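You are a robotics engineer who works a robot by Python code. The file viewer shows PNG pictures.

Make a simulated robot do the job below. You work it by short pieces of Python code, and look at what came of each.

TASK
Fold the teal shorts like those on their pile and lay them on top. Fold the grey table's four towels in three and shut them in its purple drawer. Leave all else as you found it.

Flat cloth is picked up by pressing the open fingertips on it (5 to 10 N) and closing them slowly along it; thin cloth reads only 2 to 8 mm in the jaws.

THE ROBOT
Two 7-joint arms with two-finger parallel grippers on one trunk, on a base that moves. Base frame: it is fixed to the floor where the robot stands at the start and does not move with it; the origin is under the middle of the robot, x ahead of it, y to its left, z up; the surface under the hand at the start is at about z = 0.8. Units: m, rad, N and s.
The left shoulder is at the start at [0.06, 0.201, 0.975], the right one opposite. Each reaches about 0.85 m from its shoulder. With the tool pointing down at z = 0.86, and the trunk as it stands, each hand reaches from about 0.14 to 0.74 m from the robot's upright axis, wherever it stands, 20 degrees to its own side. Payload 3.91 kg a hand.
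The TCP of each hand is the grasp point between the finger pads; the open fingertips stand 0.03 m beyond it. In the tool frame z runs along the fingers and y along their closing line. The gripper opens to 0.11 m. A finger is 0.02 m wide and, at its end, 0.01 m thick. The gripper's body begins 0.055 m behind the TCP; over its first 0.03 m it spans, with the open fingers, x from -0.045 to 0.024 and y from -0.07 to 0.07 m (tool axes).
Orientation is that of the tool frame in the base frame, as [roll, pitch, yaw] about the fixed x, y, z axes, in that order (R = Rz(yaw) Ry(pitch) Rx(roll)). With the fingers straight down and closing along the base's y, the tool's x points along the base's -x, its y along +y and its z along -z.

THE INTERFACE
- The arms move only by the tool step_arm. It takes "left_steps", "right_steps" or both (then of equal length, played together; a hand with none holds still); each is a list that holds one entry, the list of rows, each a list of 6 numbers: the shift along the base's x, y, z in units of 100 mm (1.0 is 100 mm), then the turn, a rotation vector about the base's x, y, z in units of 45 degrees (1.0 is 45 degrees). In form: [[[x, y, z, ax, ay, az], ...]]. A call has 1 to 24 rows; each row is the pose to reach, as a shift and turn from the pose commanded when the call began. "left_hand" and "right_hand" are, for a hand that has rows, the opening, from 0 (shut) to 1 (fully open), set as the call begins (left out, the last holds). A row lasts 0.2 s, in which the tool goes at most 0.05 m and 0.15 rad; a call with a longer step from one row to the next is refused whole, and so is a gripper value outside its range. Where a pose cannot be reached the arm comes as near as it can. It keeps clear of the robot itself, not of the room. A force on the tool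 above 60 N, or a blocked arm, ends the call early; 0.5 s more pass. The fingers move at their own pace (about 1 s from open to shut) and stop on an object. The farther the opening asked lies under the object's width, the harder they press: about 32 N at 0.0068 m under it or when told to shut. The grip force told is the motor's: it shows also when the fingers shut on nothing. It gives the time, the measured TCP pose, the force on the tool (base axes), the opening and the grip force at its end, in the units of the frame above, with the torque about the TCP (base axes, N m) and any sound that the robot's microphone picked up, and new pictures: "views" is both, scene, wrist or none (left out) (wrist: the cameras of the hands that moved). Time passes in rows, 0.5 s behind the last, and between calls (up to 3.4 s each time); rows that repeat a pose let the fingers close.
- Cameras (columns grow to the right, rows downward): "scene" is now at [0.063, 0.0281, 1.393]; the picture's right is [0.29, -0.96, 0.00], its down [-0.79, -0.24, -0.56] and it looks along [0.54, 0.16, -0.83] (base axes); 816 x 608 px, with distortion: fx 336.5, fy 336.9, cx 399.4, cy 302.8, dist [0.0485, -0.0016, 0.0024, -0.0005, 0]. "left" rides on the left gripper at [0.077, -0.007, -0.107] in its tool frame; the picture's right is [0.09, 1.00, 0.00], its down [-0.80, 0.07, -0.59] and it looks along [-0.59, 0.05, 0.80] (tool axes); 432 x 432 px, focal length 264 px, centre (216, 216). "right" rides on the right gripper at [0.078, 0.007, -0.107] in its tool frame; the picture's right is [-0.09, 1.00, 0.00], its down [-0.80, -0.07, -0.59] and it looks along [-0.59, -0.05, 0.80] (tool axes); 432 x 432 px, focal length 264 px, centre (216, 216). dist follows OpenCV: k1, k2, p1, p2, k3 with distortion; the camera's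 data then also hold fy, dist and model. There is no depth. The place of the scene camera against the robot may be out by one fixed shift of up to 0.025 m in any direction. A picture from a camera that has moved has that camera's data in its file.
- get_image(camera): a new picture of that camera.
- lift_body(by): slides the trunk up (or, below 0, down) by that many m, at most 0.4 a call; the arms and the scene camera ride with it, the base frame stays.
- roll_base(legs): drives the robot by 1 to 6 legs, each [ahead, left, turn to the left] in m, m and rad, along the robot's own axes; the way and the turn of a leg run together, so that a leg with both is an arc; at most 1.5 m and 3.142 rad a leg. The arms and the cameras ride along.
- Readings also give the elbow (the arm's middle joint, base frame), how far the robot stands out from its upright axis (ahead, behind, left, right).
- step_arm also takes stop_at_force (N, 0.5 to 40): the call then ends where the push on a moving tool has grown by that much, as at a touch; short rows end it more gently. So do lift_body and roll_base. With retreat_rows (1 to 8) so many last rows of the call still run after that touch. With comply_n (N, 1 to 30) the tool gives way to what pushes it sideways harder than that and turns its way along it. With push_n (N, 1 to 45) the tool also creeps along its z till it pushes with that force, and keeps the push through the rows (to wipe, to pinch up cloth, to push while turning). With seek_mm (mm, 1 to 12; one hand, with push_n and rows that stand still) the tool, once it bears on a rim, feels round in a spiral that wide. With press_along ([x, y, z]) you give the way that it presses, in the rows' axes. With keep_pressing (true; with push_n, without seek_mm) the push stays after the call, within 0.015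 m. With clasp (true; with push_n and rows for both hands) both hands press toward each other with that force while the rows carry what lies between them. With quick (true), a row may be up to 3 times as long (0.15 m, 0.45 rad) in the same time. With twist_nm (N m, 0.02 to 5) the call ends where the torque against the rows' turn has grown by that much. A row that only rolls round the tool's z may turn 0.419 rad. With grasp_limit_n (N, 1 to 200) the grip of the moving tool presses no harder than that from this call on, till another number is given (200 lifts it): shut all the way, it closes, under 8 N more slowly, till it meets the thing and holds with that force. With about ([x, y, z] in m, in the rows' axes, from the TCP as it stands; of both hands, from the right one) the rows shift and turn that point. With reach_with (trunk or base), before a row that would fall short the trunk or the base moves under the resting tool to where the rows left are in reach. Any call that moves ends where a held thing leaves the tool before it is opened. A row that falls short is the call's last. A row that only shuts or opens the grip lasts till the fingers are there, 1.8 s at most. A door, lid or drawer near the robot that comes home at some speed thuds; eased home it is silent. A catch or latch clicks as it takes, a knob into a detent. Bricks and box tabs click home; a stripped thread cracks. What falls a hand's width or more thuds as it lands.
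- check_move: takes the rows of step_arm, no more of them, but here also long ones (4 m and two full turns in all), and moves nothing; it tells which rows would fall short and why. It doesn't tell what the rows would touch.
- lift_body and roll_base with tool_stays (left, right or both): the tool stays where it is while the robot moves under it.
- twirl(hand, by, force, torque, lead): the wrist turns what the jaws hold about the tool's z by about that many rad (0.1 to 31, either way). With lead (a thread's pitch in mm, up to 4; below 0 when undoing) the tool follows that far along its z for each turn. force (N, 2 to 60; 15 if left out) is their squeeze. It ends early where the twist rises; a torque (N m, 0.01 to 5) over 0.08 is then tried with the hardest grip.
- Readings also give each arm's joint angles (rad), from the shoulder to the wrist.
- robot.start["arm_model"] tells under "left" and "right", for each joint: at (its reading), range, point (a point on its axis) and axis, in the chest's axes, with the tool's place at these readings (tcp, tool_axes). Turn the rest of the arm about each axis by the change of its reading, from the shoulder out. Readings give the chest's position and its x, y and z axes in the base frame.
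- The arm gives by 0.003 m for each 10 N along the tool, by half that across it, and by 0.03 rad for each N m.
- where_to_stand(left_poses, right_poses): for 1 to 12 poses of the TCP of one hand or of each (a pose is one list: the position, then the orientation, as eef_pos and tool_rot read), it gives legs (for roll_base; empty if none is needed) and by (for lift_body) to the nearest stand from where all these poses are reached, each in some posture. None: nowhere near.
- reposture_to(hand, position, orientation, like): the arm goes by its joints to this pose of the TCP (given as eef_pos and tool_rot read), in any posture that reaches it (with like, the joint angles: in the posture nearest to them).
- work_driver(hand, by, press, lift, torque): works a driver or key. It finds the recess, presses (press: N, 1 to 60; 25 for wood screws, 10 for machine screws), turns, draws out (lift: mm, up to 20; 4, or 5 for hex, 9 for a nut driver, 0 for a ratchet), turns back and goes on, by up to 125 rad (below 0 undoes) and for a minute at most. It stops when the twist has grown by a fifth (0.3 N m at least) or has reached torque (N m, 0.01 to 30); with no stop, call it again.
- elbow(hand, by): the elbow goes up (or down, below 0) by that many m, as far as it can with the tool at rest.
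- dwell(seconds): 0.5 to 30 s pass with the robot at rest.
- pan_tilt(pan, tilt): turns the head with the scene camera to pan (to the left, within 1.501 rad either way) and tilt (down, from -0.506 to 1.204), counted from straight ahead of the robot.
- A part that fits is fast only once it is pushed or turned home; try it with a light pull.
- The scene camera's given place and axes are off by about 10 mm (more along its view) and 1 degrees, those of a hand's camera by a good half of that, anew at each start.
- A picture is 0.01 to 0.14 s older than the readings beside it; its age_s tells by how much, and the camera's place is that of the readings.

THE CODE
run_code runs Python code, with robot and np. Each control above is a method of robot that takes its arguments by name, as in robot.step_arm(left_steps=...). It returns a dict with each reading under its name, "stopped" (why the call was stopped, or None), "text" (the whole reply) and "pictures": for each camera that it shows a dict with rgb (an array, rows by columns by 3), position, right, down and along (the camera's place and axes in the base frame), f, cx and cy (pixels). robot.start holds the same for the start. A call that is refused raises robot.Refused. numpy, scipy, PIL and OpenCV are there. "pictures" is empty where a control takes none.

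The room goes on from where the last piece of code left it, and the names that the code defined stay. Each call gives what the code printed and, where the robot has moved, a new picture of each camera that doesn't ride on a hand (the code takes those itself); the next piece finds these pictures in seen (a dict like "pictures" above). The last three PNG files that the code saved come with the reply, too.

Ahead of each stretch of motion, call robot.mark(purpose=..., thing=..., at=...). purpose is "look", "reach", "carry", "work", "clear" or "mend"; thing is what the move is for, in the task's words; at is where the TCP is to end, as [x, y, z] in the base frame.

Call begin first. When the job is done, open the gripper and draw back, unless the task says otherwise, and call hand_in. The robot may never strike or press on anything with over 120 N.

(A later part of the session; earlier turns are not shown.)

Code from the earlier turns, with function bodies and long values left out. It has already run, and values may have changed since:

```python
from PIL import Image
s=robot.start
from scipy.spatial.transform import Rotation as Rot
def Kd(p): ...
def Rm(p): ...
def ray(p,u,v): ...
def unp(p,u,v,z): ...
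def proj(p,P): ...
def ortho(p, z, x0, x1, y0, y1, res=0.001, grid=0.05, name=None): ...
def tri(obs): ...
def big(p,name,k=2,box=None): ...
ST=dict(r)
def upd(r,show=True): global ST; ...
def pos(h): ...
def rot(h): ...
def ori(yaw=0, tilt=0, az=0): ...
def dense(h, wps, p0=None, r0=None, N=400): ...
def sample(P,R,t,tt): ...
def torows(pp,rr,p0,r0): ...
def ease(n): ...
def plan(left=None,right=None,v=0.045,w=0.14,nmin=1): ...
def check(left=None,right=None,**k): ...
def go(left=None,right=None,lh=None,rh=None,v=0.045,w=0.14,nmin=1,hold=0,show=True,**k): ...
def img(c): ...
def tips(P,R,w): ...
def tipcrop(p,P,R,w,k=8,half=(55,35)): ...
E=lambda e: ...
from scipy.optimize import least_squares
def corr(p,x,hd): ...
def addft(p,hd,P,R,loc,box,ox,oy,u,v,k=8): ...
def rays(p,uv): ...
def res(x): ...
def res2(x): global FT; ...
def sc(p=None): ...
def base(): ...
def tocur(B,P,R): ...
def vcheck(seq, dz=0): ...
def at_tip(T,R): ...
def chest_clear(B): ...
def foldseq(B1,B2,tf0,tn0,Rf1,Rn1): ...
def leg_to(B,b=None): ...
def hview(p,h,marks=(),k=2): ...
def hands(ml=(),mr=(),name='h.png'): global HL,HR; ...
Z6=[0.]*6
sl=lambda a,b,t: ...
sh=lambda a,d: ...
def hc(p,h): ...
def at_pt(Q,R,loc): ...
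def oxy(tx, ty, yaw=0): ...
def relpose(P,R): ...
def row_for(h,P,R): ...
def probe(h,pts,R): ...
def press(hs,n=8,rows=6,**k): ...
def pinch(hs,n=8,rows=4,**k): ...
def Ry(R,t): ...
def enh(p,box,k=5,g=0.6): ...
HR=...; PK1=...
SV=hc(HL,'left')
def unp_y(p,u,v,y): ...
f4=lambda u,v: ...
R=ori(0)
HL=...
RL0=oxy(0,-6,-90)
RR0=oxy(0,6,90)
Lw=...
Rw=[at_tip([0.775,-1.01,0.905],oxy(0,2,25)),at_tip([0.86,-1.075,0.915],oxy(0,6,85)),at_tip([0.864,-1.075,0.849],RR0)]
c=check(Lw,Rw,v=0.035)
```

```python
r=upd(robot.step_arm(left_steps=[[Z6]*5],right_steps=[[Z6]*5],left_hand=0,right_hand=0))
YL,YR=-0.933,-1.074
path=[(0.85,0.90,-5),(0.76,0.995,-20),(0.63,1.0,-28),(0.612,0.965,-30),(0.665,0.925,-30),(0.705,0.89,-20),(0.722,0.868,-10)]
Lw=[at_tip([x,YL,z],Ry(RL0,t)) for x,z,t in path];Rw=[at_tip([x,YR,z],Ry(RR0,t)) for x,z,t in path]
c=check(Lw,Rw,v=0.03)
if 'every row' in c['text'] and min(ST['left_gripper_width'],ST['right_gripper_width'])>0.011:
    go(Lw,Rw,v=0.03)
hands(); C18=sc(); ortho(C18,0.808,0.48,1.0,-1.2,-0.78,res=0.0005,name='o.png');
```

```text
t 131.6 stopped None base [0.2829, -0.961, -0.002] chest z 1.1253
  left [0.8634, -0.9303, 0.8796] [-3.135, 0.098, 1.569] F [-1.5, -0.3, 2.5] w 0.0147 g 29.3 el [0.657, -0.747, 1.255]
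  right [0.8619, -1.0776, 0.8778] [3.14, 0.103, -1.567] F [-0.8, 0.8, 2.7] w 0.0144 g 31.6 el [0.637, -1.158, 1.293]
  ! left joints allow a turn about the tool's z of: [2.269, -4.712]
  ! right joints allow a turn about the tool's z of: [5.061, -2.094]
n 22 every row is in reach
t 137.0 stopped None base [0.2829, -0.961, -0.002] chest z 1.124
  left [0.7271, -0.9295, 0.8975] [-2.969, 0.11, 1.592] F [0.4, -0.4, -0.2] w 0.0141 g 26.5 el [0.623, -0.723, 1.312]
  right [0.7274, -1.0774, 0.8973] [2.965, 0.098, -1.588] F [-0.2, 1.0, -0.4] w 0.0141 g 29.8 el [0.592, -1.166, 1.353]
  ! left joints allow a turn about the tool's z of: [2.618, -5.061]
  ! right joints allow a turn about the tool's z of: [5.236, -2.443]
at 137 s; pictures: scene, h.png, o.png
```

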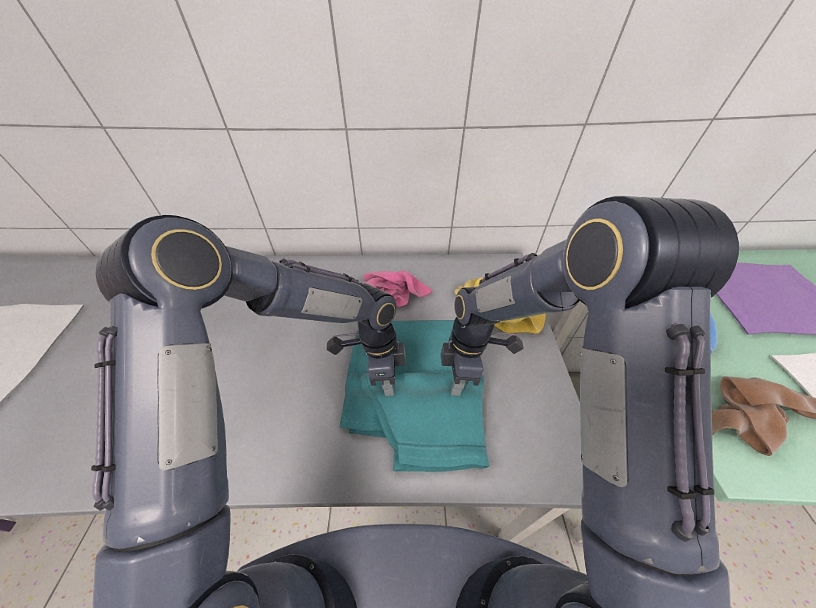

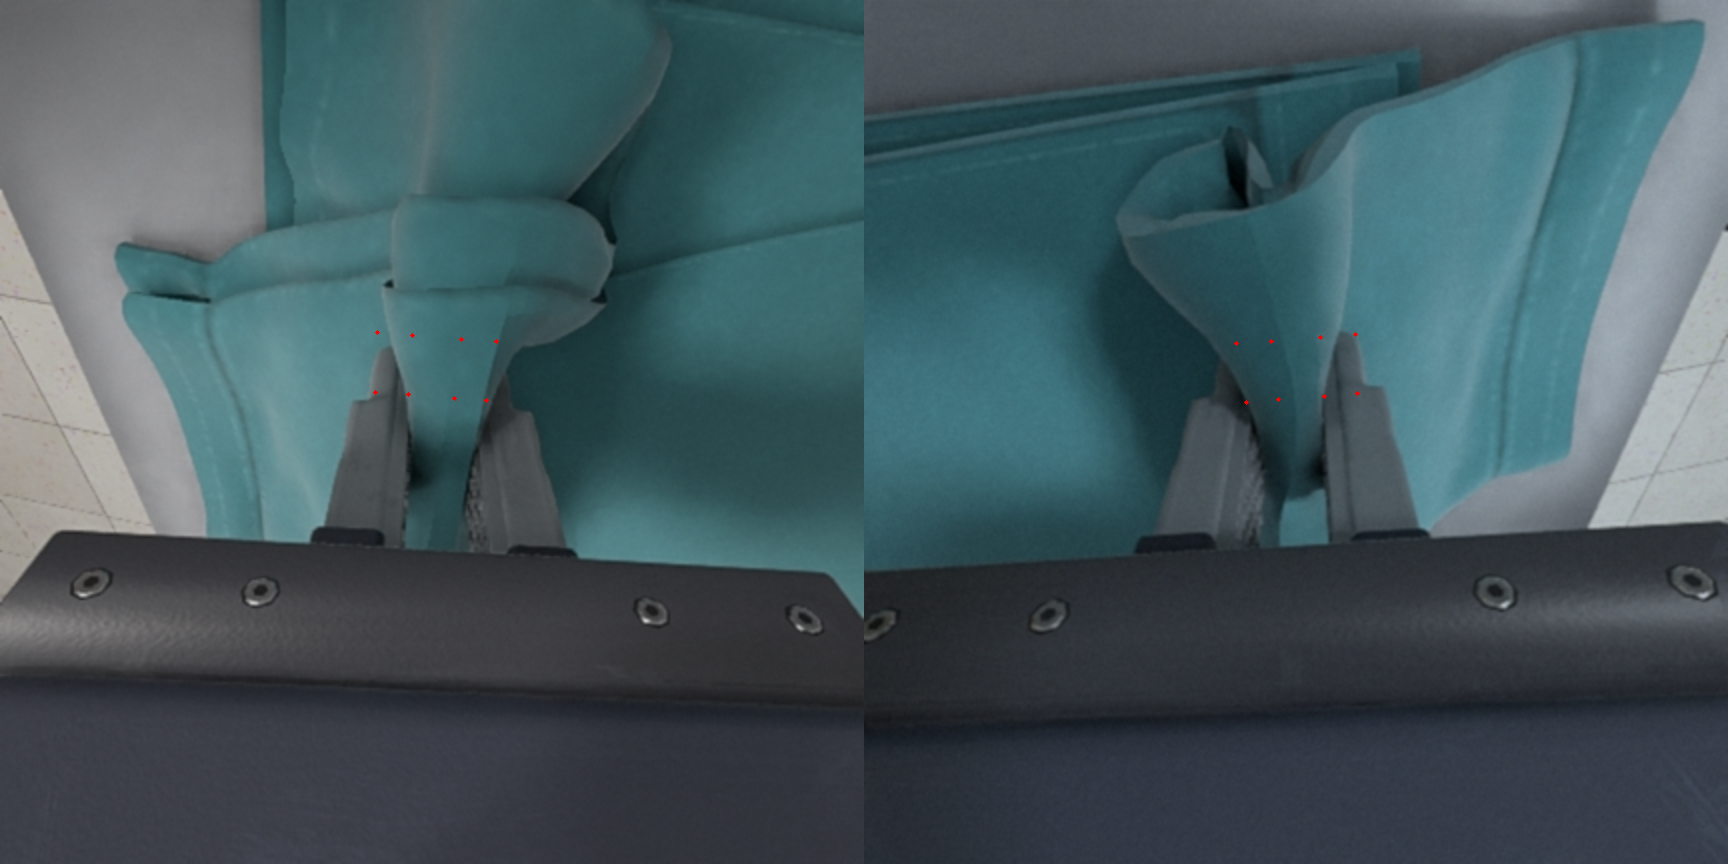

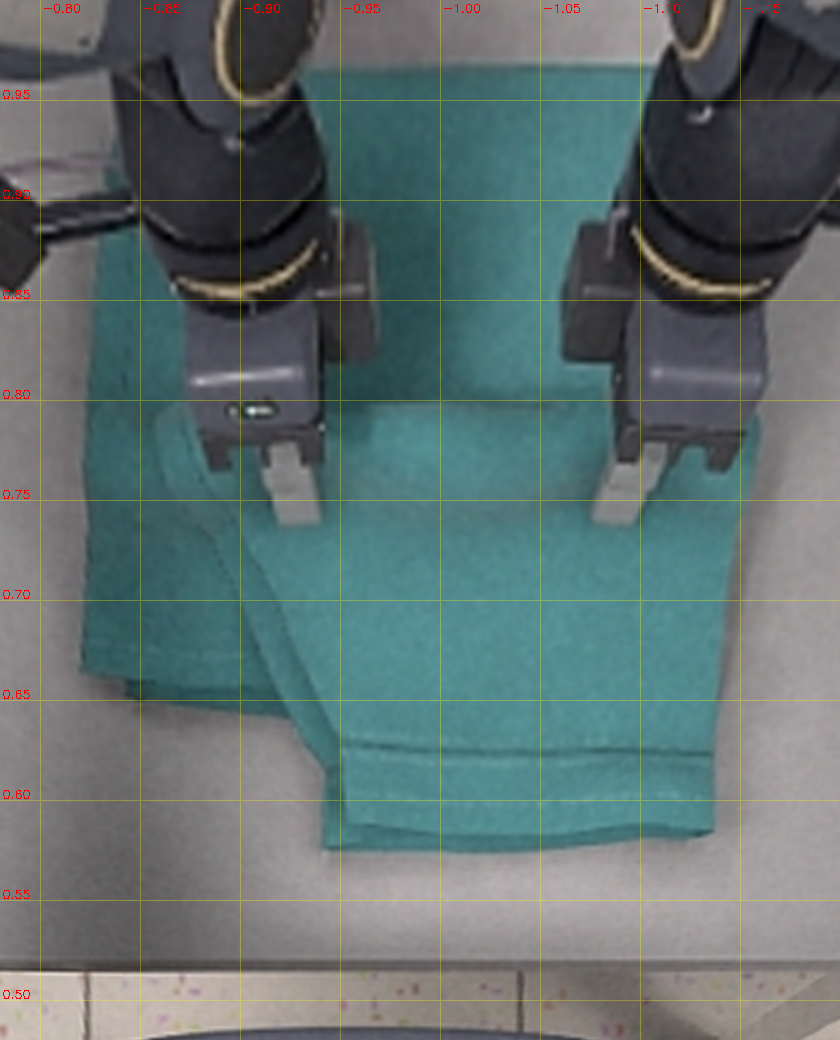

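```python
go([at_tip([0.722,YL,0.875],Ry(RL0,-8))],[at_tip([0.722,YR,0.875],Ry(RR0,-8))],lh=0.55,rh=0.55,nmin=3,show=False)
Lw=[at_tip([0.715,YL-0.01,0.925],Ry(RL0,-8)),at_tip([0.645,-0.972,0.885],Ry(oxy(0,-13,-90),-10))]
Rw=[at_tip([0.715,YR-0.005,0.925],Ry(RR0,-8)),at_tip([0.645,-1.095,0.885],Ry(oxy(0,13,90),-10))]
c=check(Lw,Rw,v=0.035)
if 'every row' in c['text']: go(Lw,Rw,v=0.035)
hands(); C18=sc(); ortho(C18,0.808,0.48,1.0,-1.2,-0.78,res=0.0005,name='o.png');
```

```text
n 7 every row is in reach
t 139.9 stopped None base [0.2829, -0.961, -0.002] chest z 1.124
  left [0.6508, -0.966, 0.9134] [-2.965, 0.223, 1.606] F [0.4, 0.4, 0.6] w 0.0602 g 0.1 el [0.602, -0.723, 1.34]
  right [0.6499, -1.1017, 0.914] [2.958, 0.218, -1.609] F [-0.1, -0.2, 0.0] w 0.0602 g 0.1 el [0.552, -1.219, 1.385]
  ! left joints allow a turn about the tool's z of: [2.793, -5.061]
  ! right joints allow a turn about the tool's z of: [5.411, -2.443]
at 140 s; pictures: scene, h.png, o.png
```

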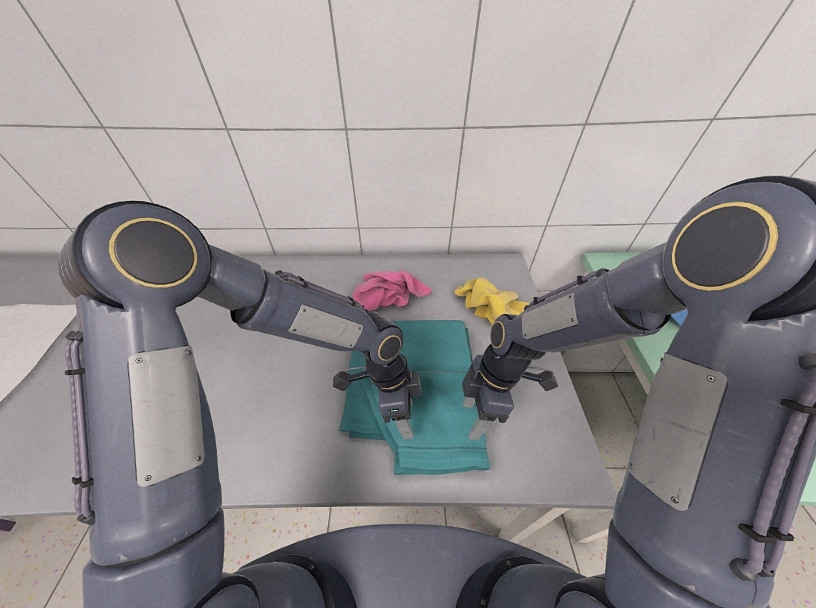

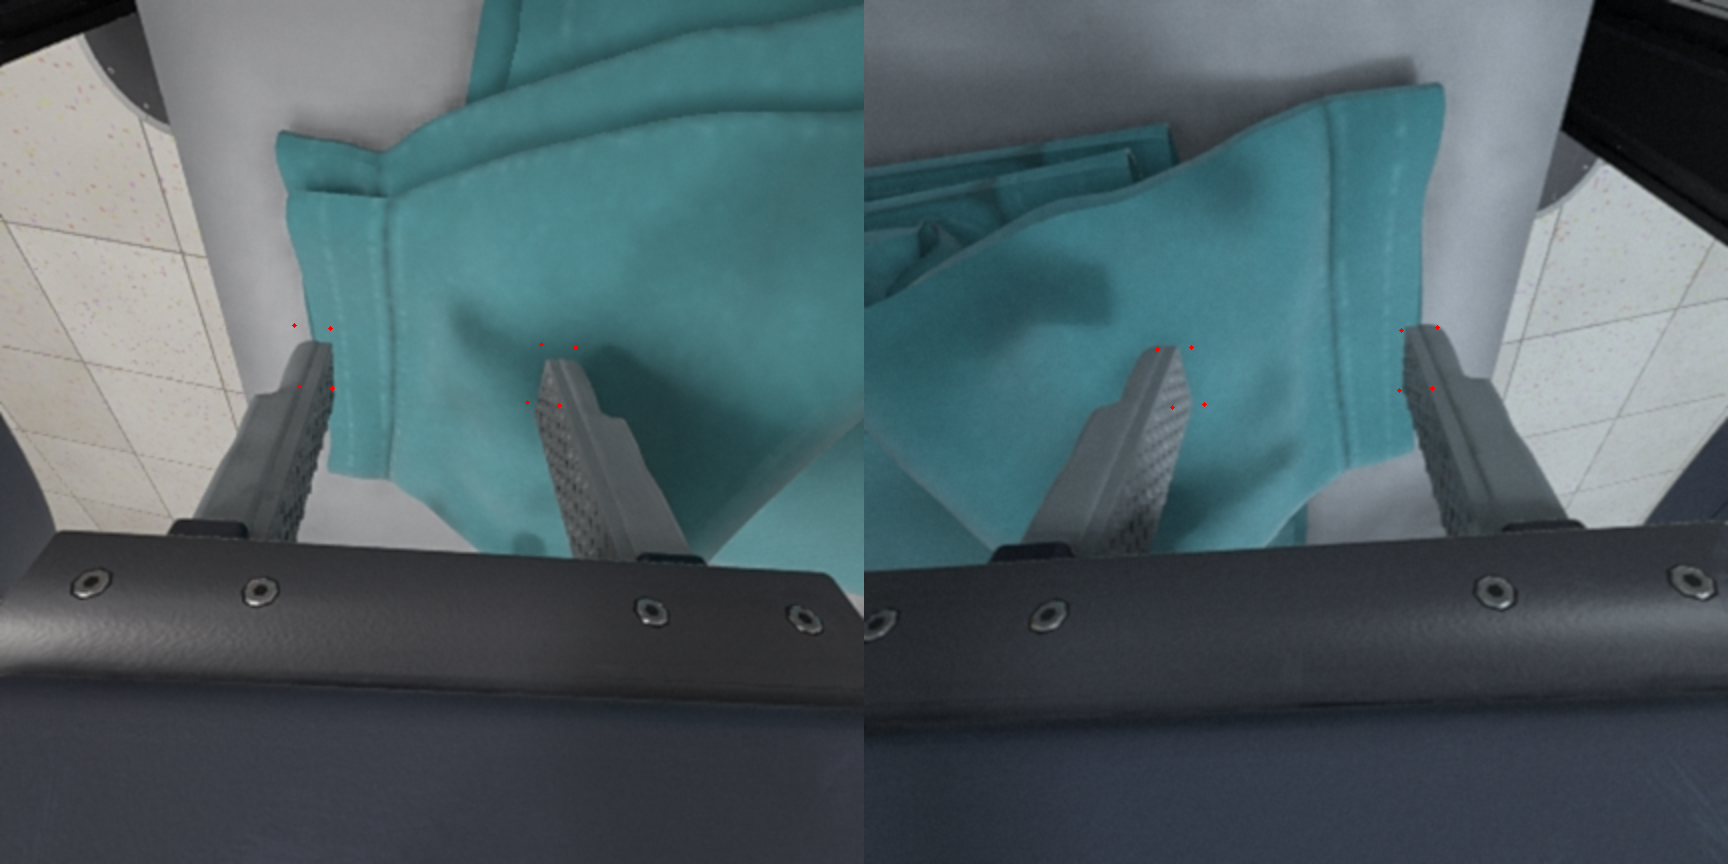

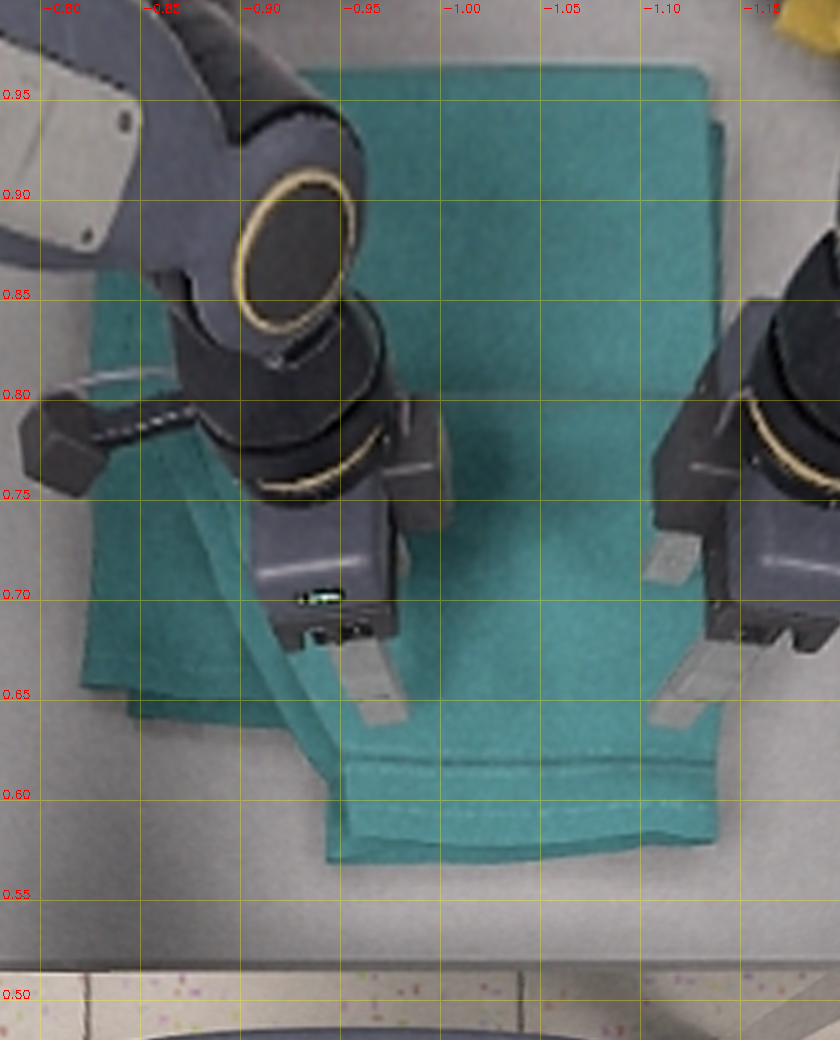

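```python
RLa=oxy(0,-13,-90);RRa=oxy(0,13,90)
Lw=[at_tip([0.631,-0.972,0.815],RLa)];Rw=[at_tip([0.633,-1.095,0.815],RRa)]
c=check(Lw,Rw,v=0.03)
if 'every row' in c['text']:
    go(Lw,Rw,lh=0.03,rh=0.03,v=0.03,show=False)
    r=press(['left','right'],4,5,keep_pressing=True)
    b=base(); r=upd(robot.roll_base(legs=[leg_to((b[0]-0.098,b[1],b[2]))]))
hands(); C18=sc(); ortho(C18,0.808,0.42,0.94,-1.2,-0.78,res=0.0005,name='o.png');
```

```text
n 3 every row is in reach
t 143.4 stopped None base [0.2829, -0.961, -0.002] chest z 1.1251
  left [0.6307, -0.9647, 0.8405] [3.142, 0.227, 1.573] F [0.3, 0.2, 1.4] w 0.0 g 19.5 el [0.608, -0.809, 1.333]
  right [0.6333, -1.1019, 0.8392] [-3.138, 0.234, -1.571] F [-0.3, 0.4, 1.3] w 0.0029 g 0.0 el [0.598, -1.22, 1.342]
  ! left joints allow a turn about the tool's z of: [3.142, -5.236]
  ! right joints allow a turn about the tool's z of: [5.76, -2.618]
t 144.8 stopped None base [0.184, -0.9633, -0.005] chest z 1.1251
  left [0.5336, -0.9652, 0.8393] [-3.14, 0.227, 1.571] F [0.2, 0.2, 0.4] w 0.0029 g 0.1 el [0.511, -0.809, 1.332]
  right [0.5357, -1.102, 0.8376] [3.142, 0.232, -1.574] F [-0.6, 0.2, 1.2] w 0.0029 g 0.5 el [0.5, -1.22, 1.34]
at 145 s; pictures: scene, h.png, o.png
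```

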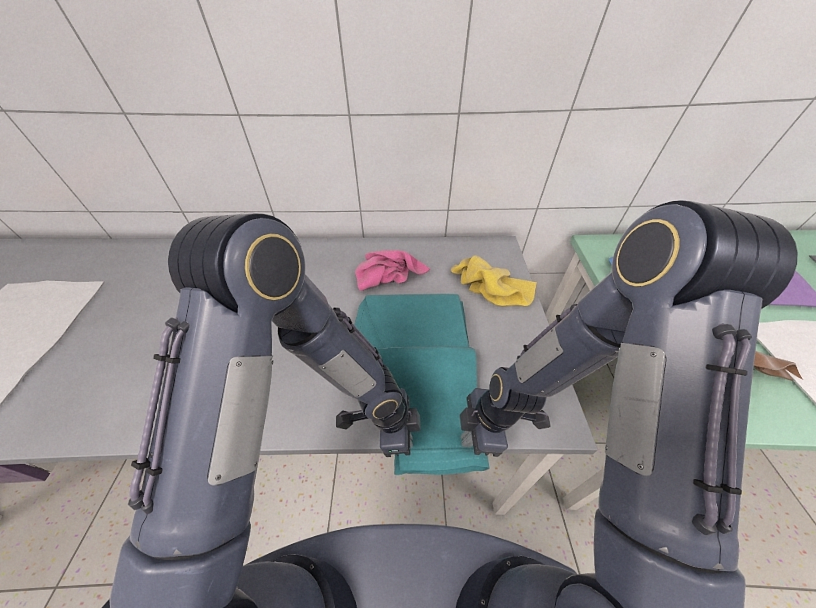

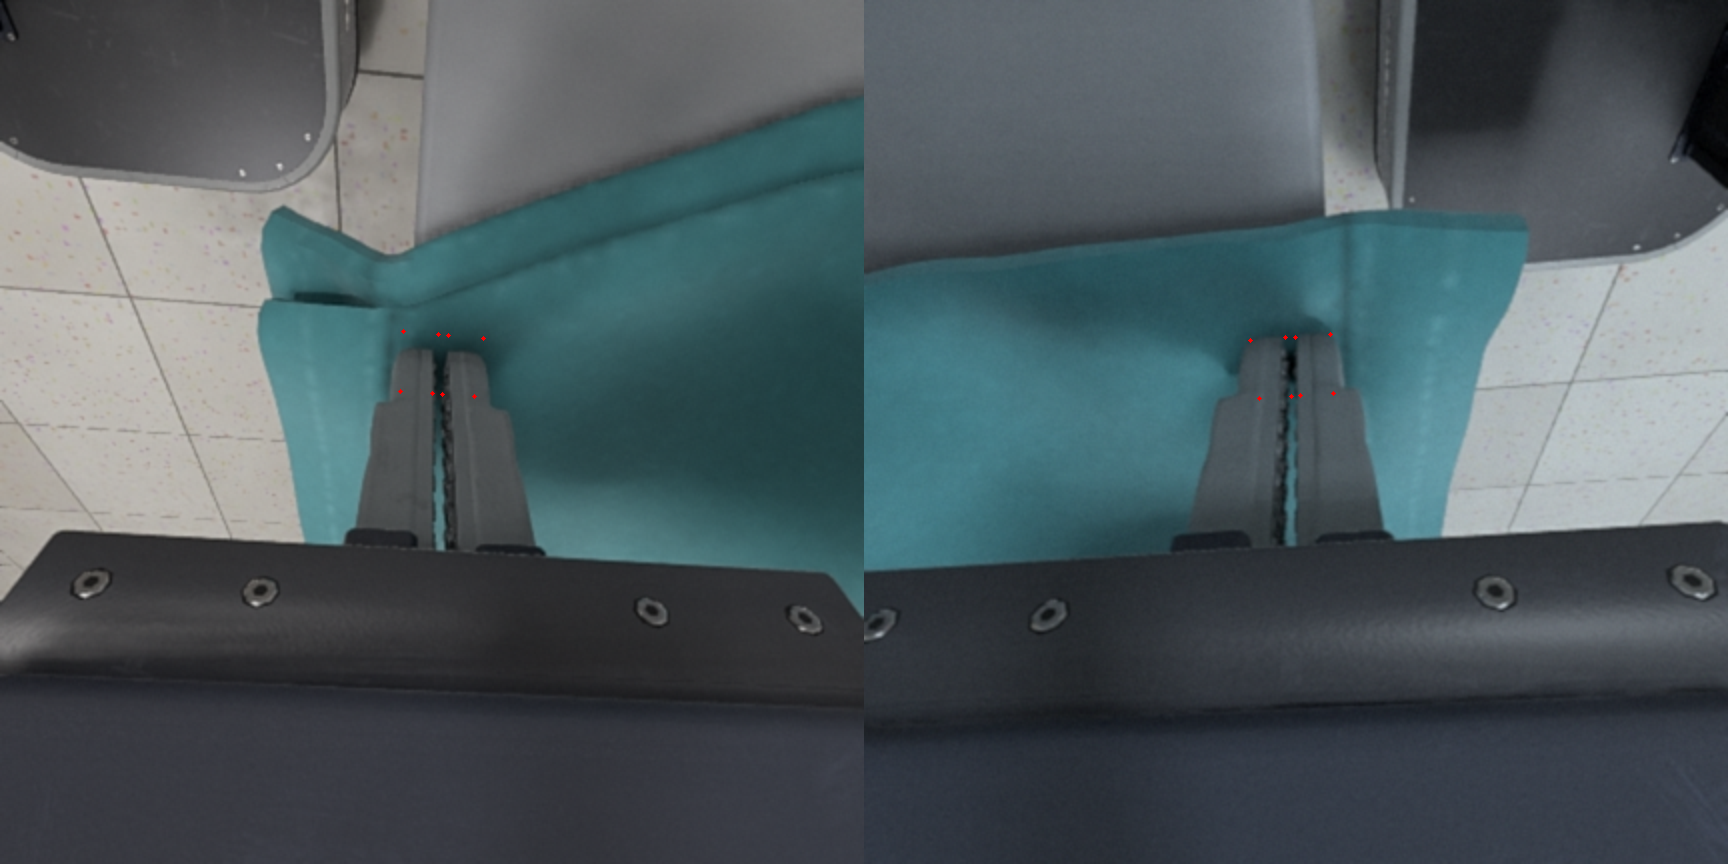

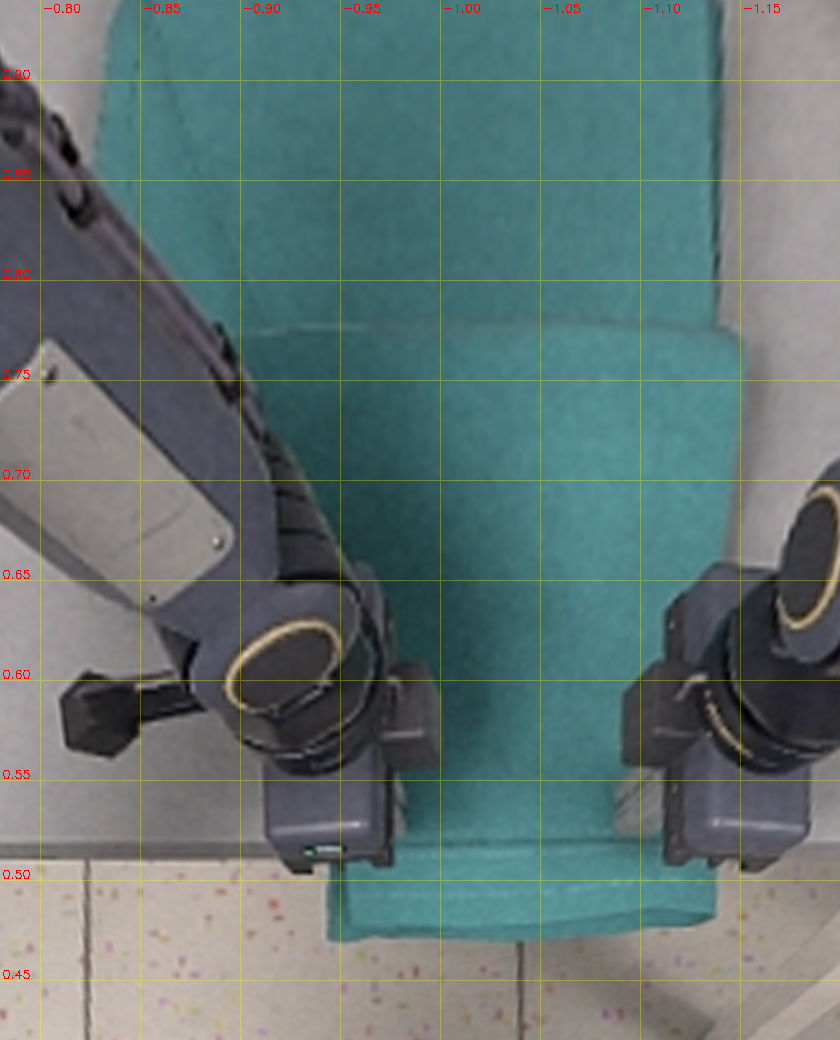

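```python
YL,YR=-0.986,-1.102
for xb,lean,pit in[(-0.03,16,65),(-0.03,22,65),(-0.08,16,65),(-0.03,16,55)]:
    B=(xb,-1.0,0);B2=(0.14,-1.0,0)
    RLa=oxy(0,-lean,-90);RRa=oxy(0,lean,90)
    P=lambda B,x,z,t:(B,at_tip([x,YL,z],Ry(RLa,t)),at_tip([x,YR,z],Ry(RRa,t)))
    print(xb,lean,pit)
    vcheck([P(B,0.40,0.83,30),P(B,0.445,0.82,pit),P(B,0.503,0.806,pit),P(B,0.52,1.0,55),P(B,0.55,1.2,50),P(B2,0.72,1.29,50),P(B2,0.85,1.17,50),P(B2,0.96,1.04,50),P(B2,0.8,0.98,50),P(B2,0.71,0.85,50),P(B2,0.65,0.85,50)])
```

```text
-0.03 16 65
every row is in reach
-0.03 22 65
every row is in reach
-0.08 16 65
every row is in reach
-0.03 16 55
every row is in reach
at 145 s; pictures: scene
```

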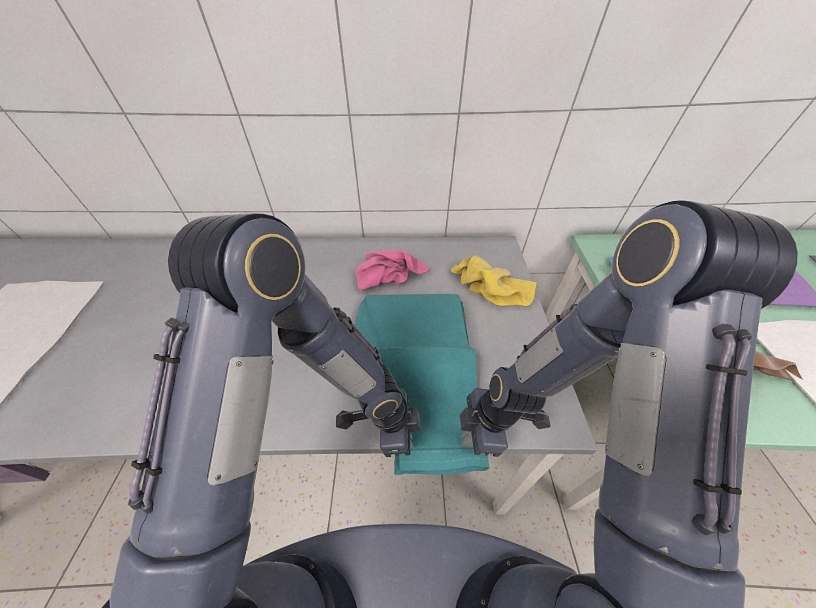

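```python
RLa=oxy(0,-17,-90);RRa=oxy(0,17,90)
go([(pos('left')+[0,0,0.03],None)],[(pos('right')+[0,0,0.03],None)],nmin=2,show=False)
r=upd(robot.roll_base(legs=[leg_to((-0.05,-1.02,0))]),False)
Lw=[at_tip([0.39,YL,0.835],Ry(RLa,38)),at_tip([0.447,YL,0.815],Ry(RLa,66))];Rw=[at_tip([0.39,YR,0.835],Ry(RRa,38)),at_tip([0.447,YR,0.815],Ry(RRa,66))]
c=check(Lw,Rw)
if 'every row' in c['text']: go(Lw,Rw,lh=0.55,rh=0.55)
hands([[0.503,YL,0.806],[0.516,YL,0.80]],[[0.503,YR,0.806],[0.516,YR,0.80]])
```

```text
n 10 every row is in reach
t 151.1 stopped None base [-0.0489, -1.0209, 0.002] chest z 1.1252
  left [0.4195, -0.9775, 0.8275] [1.972, 0.122, 1.297] F [0.6, -0.2, -1.2] w 0.0608 g 0.0 el [0.206, -1.095, 1.161]
  right [0.4193, -1.1116, 0.8272] [-1.974, 0.122, -1.293] F [-0.1, 0.2, -0.7] w 0.0605 g 0.1 el [0.345, -1.213, 1.199]
  ! left joints allow a turn about the tool's z of: [0.0, -6.283]
  ! right joints allow a turn about the tool's z of: [6.283, 0.0]
at 151 s; pictures: scene, h.png
```

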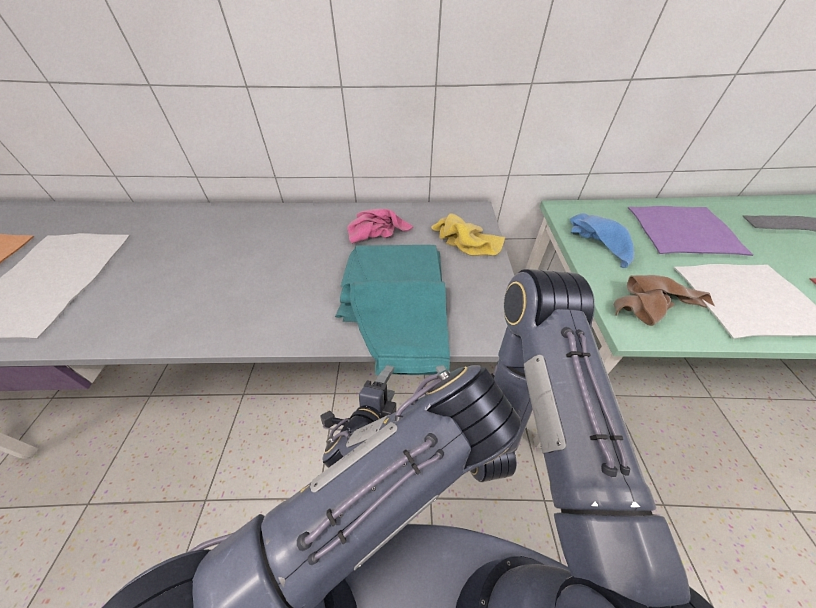

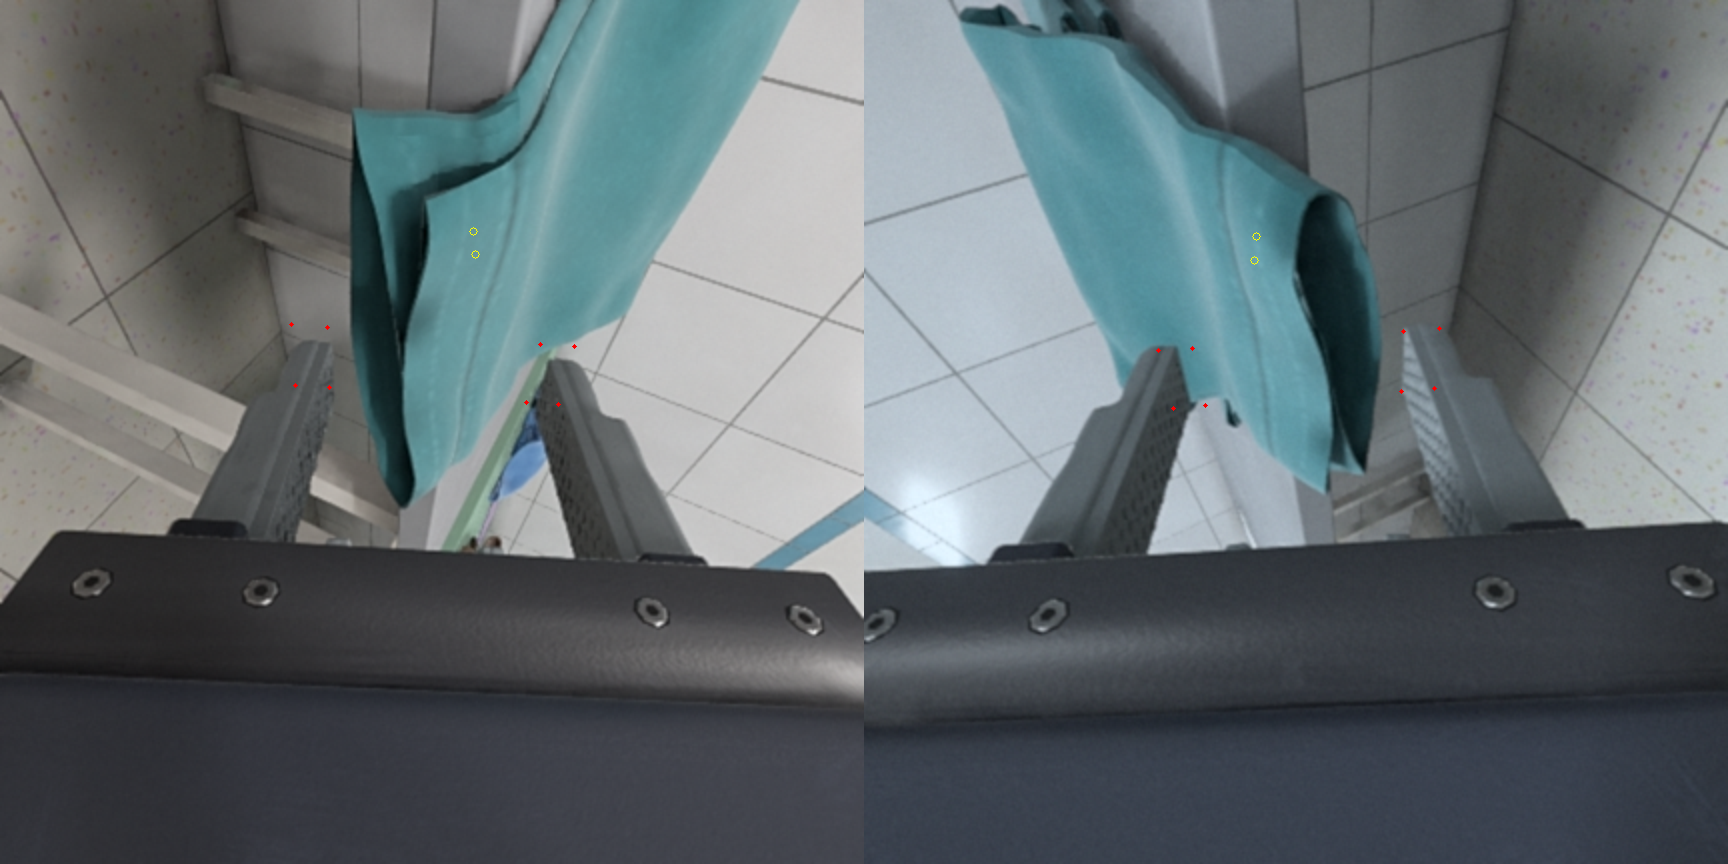

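```python
l,r_=hc(HL,'left'),hc(HR,'right')
for nm,a,b in[('W2',(355,108),(1365,472)),('W1',(427,200),(1328,492)),('fold',(405,505),(1330,195))]:
    print(nm,tri([(l,a[0]/2,a[1]/2),(r_,(b[0]-864)/2,b[1]/2)]))
print(ST['left_joint angles'],ST['right_joint angles'])
AM=s['arm_model']
def fk(h,q,B=None,cz=None):
    m=AM[h]; T=np.eye(4); pts=[]
    for i in range(7):
        a=np.array(m['axis'][i]);a/=np.linalg.norm(a);p=np.array(m['point'][i])
        pts.append((T@np.r_[p,1])[:3])
        R=Rot.from_rotvec(a*(q[i]-m['at'][i])).as_matrix();M=np.eye(4);M[:3,:3]=R;M[:3,3]=p-R@p;T=T@M
    tcp=(T@np.r_[m['tcp'],1])[:3]; Rt=T[:3,:3]@np.array(m['tool_axes']).T
    if B is None: A=np.array(ST['chest axes']).T;c=np.array(ST['chest position'])
    else: A=Rot.from_euler('z',B[2]).as_matrix();c=np.array([B[0]+.003,B[1],cz or ST['chest position'][2]])
    return A@tcp+c,Rot.from_matrix(A@Rt),np.array(pts)@A.T+c
p,R,pts=fk('left',ST['left_joint angles']);print(p,R.as_euler('xyz'),pts[3])
def ik(h,P,R,q0,B=None,cz=None,elb=None):
    lo,hi=np.array(AM[h]['range']).T
    def f(q):
        p,r,pts=fk(h,q,B,cz)
        o=[(p-P)*100,(r*R.inv()).as_rotvec()*20,(q-q0)*0.01]
        if elb is not None:o.append((pts[3]-elb)*0.5)
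        return np.concatenate(o)
    x=least_squares(f,np.clip(q0,lo+.01,hi-.01),bounds=(lo,hi)).x
    p,r,pts=fk(h,x,B,cz)
    return x,np.linalg.norm(p-P),pts[3]
for e in([0.2,-1.1,1.16],[0.3,-0.9,1.25],[0.3,-0.75,1.2],[0.25,-0.6,1.1]):
    x,er,el=ik('left',pos('left'),rot('left'),np.array(ST['left_joint angles']),elb=np.array(e));print(np.round(x,2),round(er,4),np.round(el,3))
```

```text
W2 (array([ 0.48905145, -0.94093672,  0.76249909]), [array([-4.6, -0.1]), array([-2.2, -0.1])])
W1 (array([ 0.4797179, -0.9551526,  0.7920456]), [array([-3.9, -0.3]), array([-2. ,  0.1])])
fold (array([ 0.47737248, -1.13294838,  0.79066613]), [array([-4.6, -0.1]), array([-8.9,  0.9])])
[-0.958, 1.752, -0.695, 2.087, 0.276, -1.33, -0.805] [-0.099, 1.374, -0.19, 2.129, -0.178, -1.466, -1.677]
[ 0.41829703 -0.9774662   0.82877584] [1.96995826 0.11940719 1.29785277] [ 0.20591428 -1.096156    1.16136911]
[-0.97  1.77 -0.71  2.08  0.28 -1.32 -0.78] 0.0 [ 0.202 -1.099  1.157]
[-0.36  1.44 -0.24  2.08  0.03 -1.44 -1.53] 0.0 [ 0.328 -0.916  1.206]
[ 0.1   1.42  0.15  2.08 -0.15 -1.41 -2.03] 0.0 [ 0.347 -0.771  1.161]
[ 0.6   1.61  0.55  2.08 -0.31 -1.28 -2.61] 0.0 [ 0.292 -0.644  1.049]
at 151 s; pictures: none, as the robot has not moved
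```

```python
upd(robot.elbow(hand='left',by=0.06))
w=0.072
lowL=[0,-w/2,0.03];lowR=[0,w/2,0.03]
path=[(0.468,0.752,84),(0.508,0.751,88),(0.497,0.777,88),(0.492,0.795,88),(0.509,0.796,88)]
Lw=[at_pt([x,YL,z],Ry(RLa,t),lowL) for x,z,t in path];Rw=[at_pt([x,YR,z],Ry(RRa,t),lowR) for x,z,t in path]
print(Lw[1][0],Rw[1][0])
c=check(Lw,Rw,v=0.02)
if 'every row' in c['text']:
    go(Lw[:2],Rw[:2],lh=w/0.11,rh=w/0.11,v=0.025); hands()
```

```text
t 152.3 stopped None base [-0.0488, -1.0209, 0.002] chest z 1.1241
  left [0.4195, -0.9774, 0.8275] [1.972, 0.12, 1.299] F [0.6, -0.4, -1.7] w 0.0608 g 0.1 el [0.302, -0.974, 1.208]
  right [0.4195, -1.1114, 0.8274] [-1.976, 0.122, -1.295] F [0.0, 0.1, -0.9] w 0.0605 g 0.0 el [0.344, -1.213, 1.199]
[ 0.48058472 -0.97722885  0.78797931] [ 0.48058472 -1.11077115  0.78797931]
n 16 every row is in reach
t 153.9 stopped None base [-0.0488, -1.0209, 0.002] chest z 1.1242
  left [0.4807, -0.9765, 0.7876] [1.606, 0.009, 1.271] F [0.4, -0.3, -2.2] w 0.0717 g 0.1 el [0.311, -0.979, 1.1]
  right [0.4805, -1.1103, 0.7874] [-1.599, 0.01, -1.274] F [-0.3, 0.1, -1.0] w 0.0726 g 0.1 el [0.351, -1.197, 1.098]
  ! left joints allow a turn about the tool's z of: [1.92, -5.76]
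  ! right joints allow a turn about the tool's z of: [5.76, -1.047]
at 154 s; pictures: scene, h.png
```

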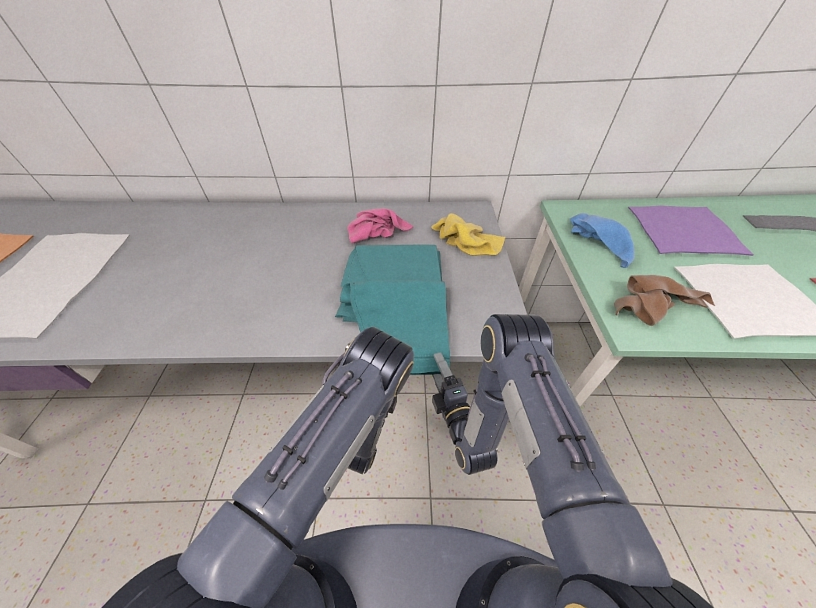

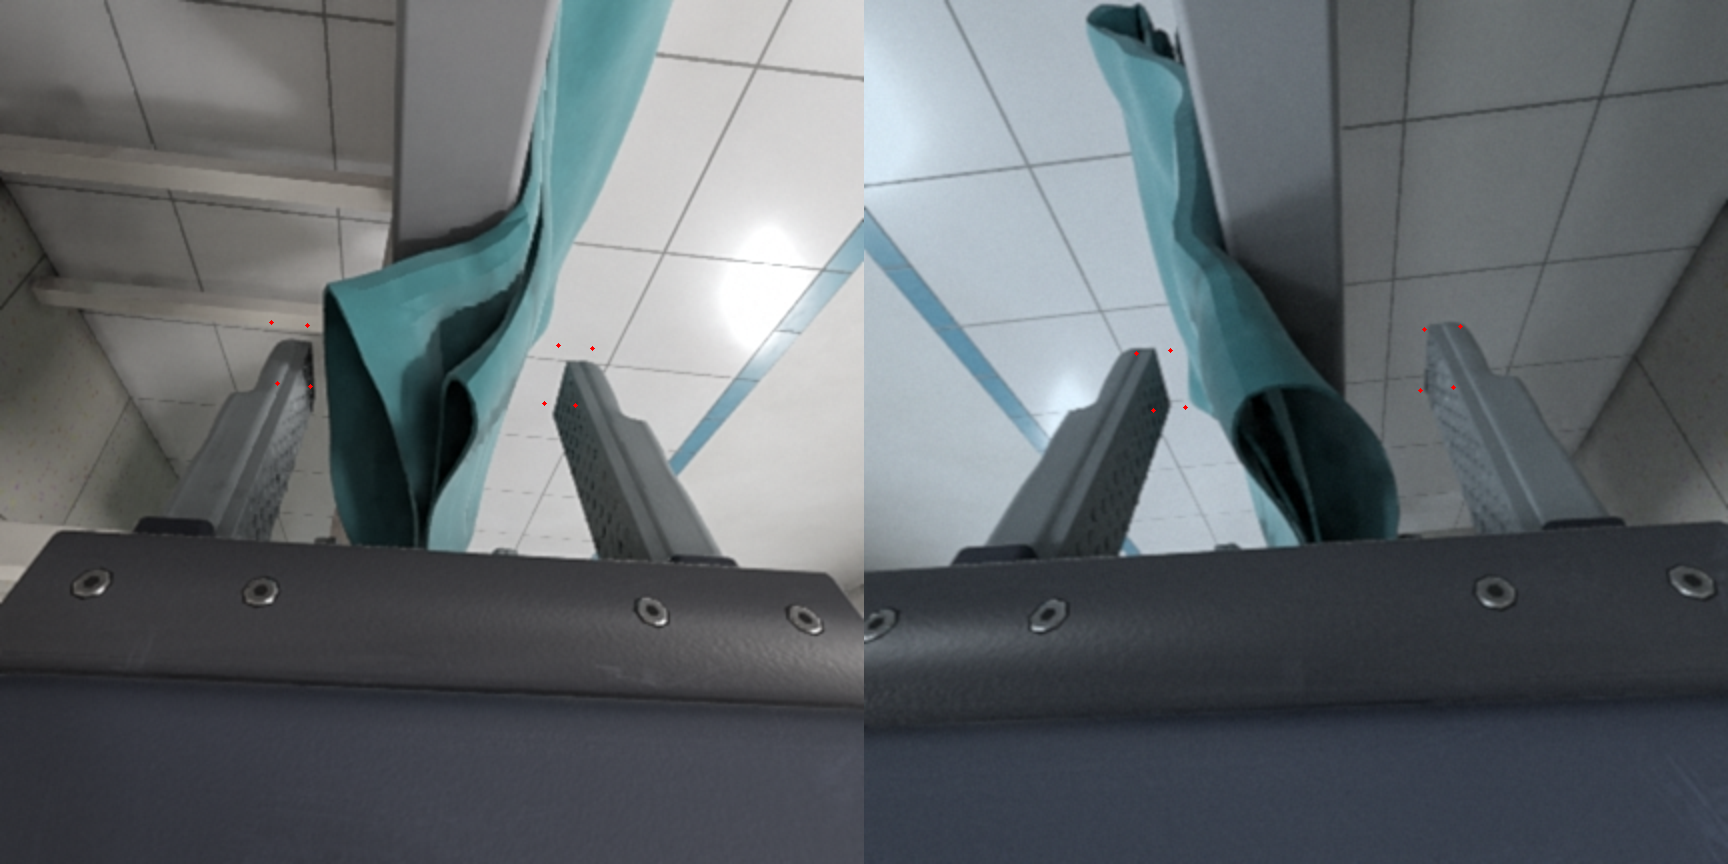

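```python
path=[(0.511,0.760,88),(0.503,0.779,88),(0.499,0.795,88),(0.511,0.796,88)]
Lw=[at_pt([x,YL,z],Ry(RLa,t),lowL) for x,z,t in path];Rw=[at_pt([x,YR,z],Ry(RRa,t),lowR) for x,z,t in path]
go(Lw,Rw,v=0.012); hands()
```

```text
t 155.8 stopped None base [-0.0488, -1.0209, 0.002] chest z 1.124
  left [0.4837, -0.9777, 0.8326] [1.602, 0.009, 1.279] F [-0.6, -0.5, -2.2] w 0.0717 g 0.7 el [0.311, -0.979, 1.145]
  right [0.484, -1.111, 0.8333] [-1.602, 0.01, -1.274] F [-0.7, 0.2, -1.2] w 0.0726 g 0.2 el [0.352, -1.202, 1.144]
  ! left joints allow a turn about the tool's z of: [2.094, -5.934]
  ! right joints allow a turn about the tool's z of: [5.934, -1.047]
at 156 s; pictures: scene, h.png
```

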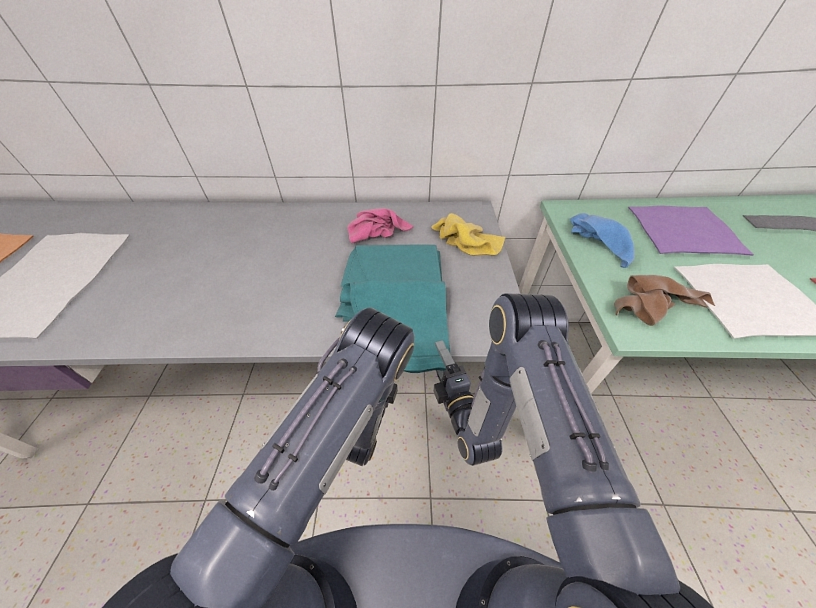

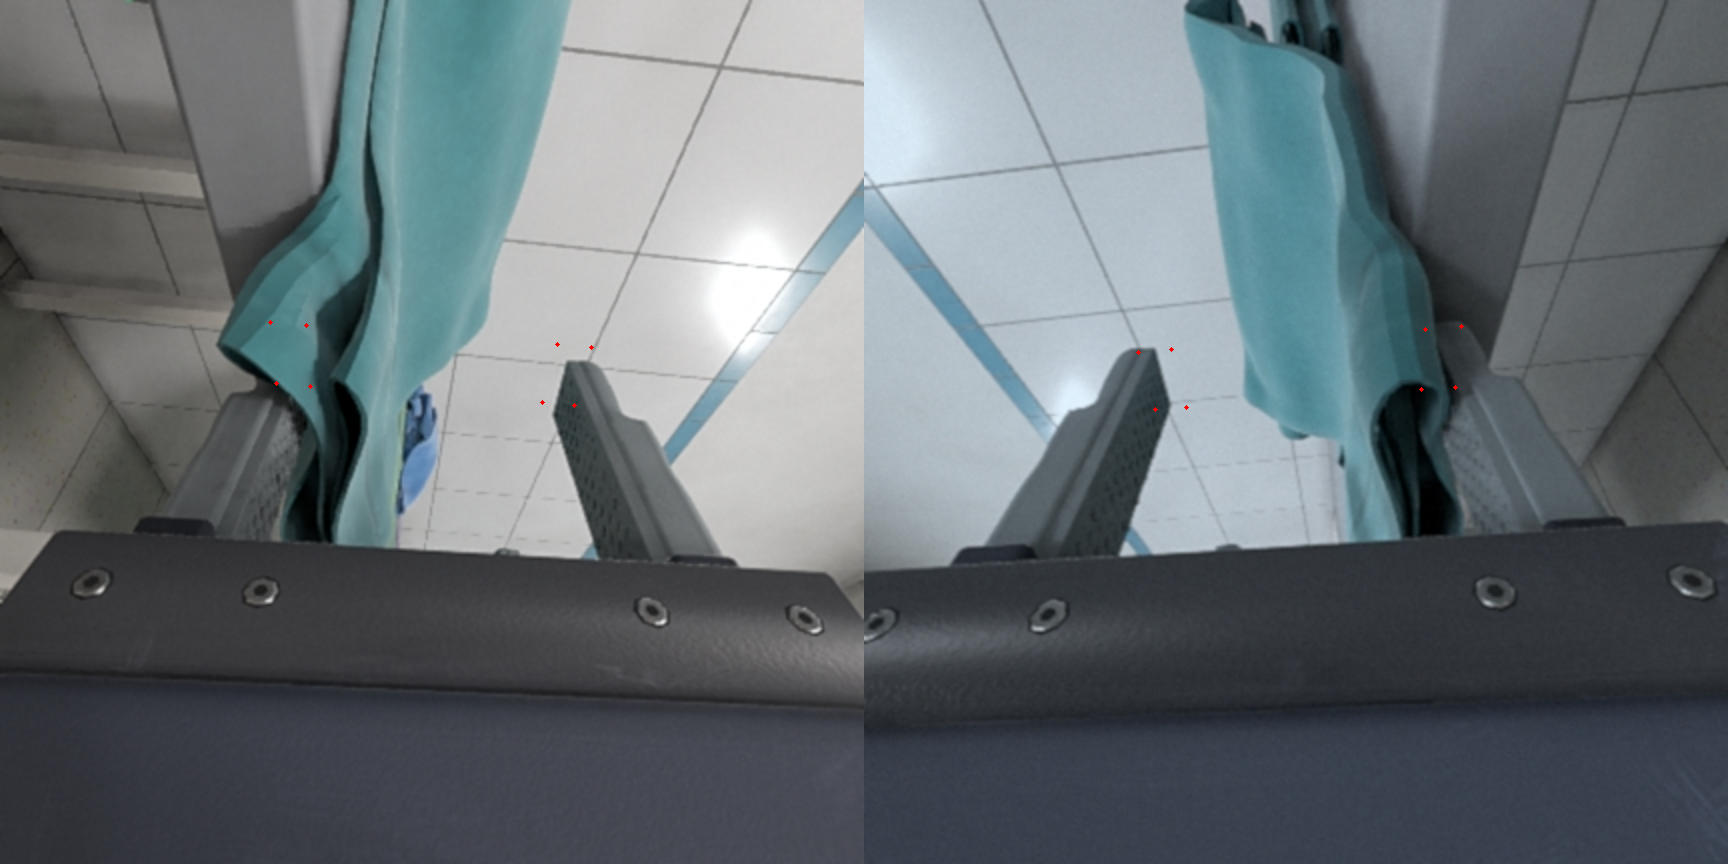

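```python
rows=[[0,0,-z,0,0,0] for z in(0.0,0.07,0.15,0.2,0.2,0.2)]
r=upd(robot.step_arm(left_steps=[rows],right_steps=[rows],left_hand=0,right_hand=0)); hands()
```

```text
t 158.2 stopped None base [-0.0488, -1.0209, 0.002] chest z 1.1241
  left [0.4833, -0.9778, 0.8128] [1.604, 0.007, 1.279] F [0.3, -0.3, -1.4] w 0.0054 g 31.8 el [0.312, -0.978, 1.126]
  right [0.4837, -1.1108, 0.8128] [-1.604, 0.012, -1.276] F [-0.2, -0.1, -0.8] w 0.0051 g 31.9 el [0.352, -1.201, 1.124]
  ! left joints allow a turn about the tool's z of: [2.094, -5.76]
  ! right joints allow a turn about the tool's z of: [5.76, -1.047]
at 158 s; pictures: scene, h.png
```

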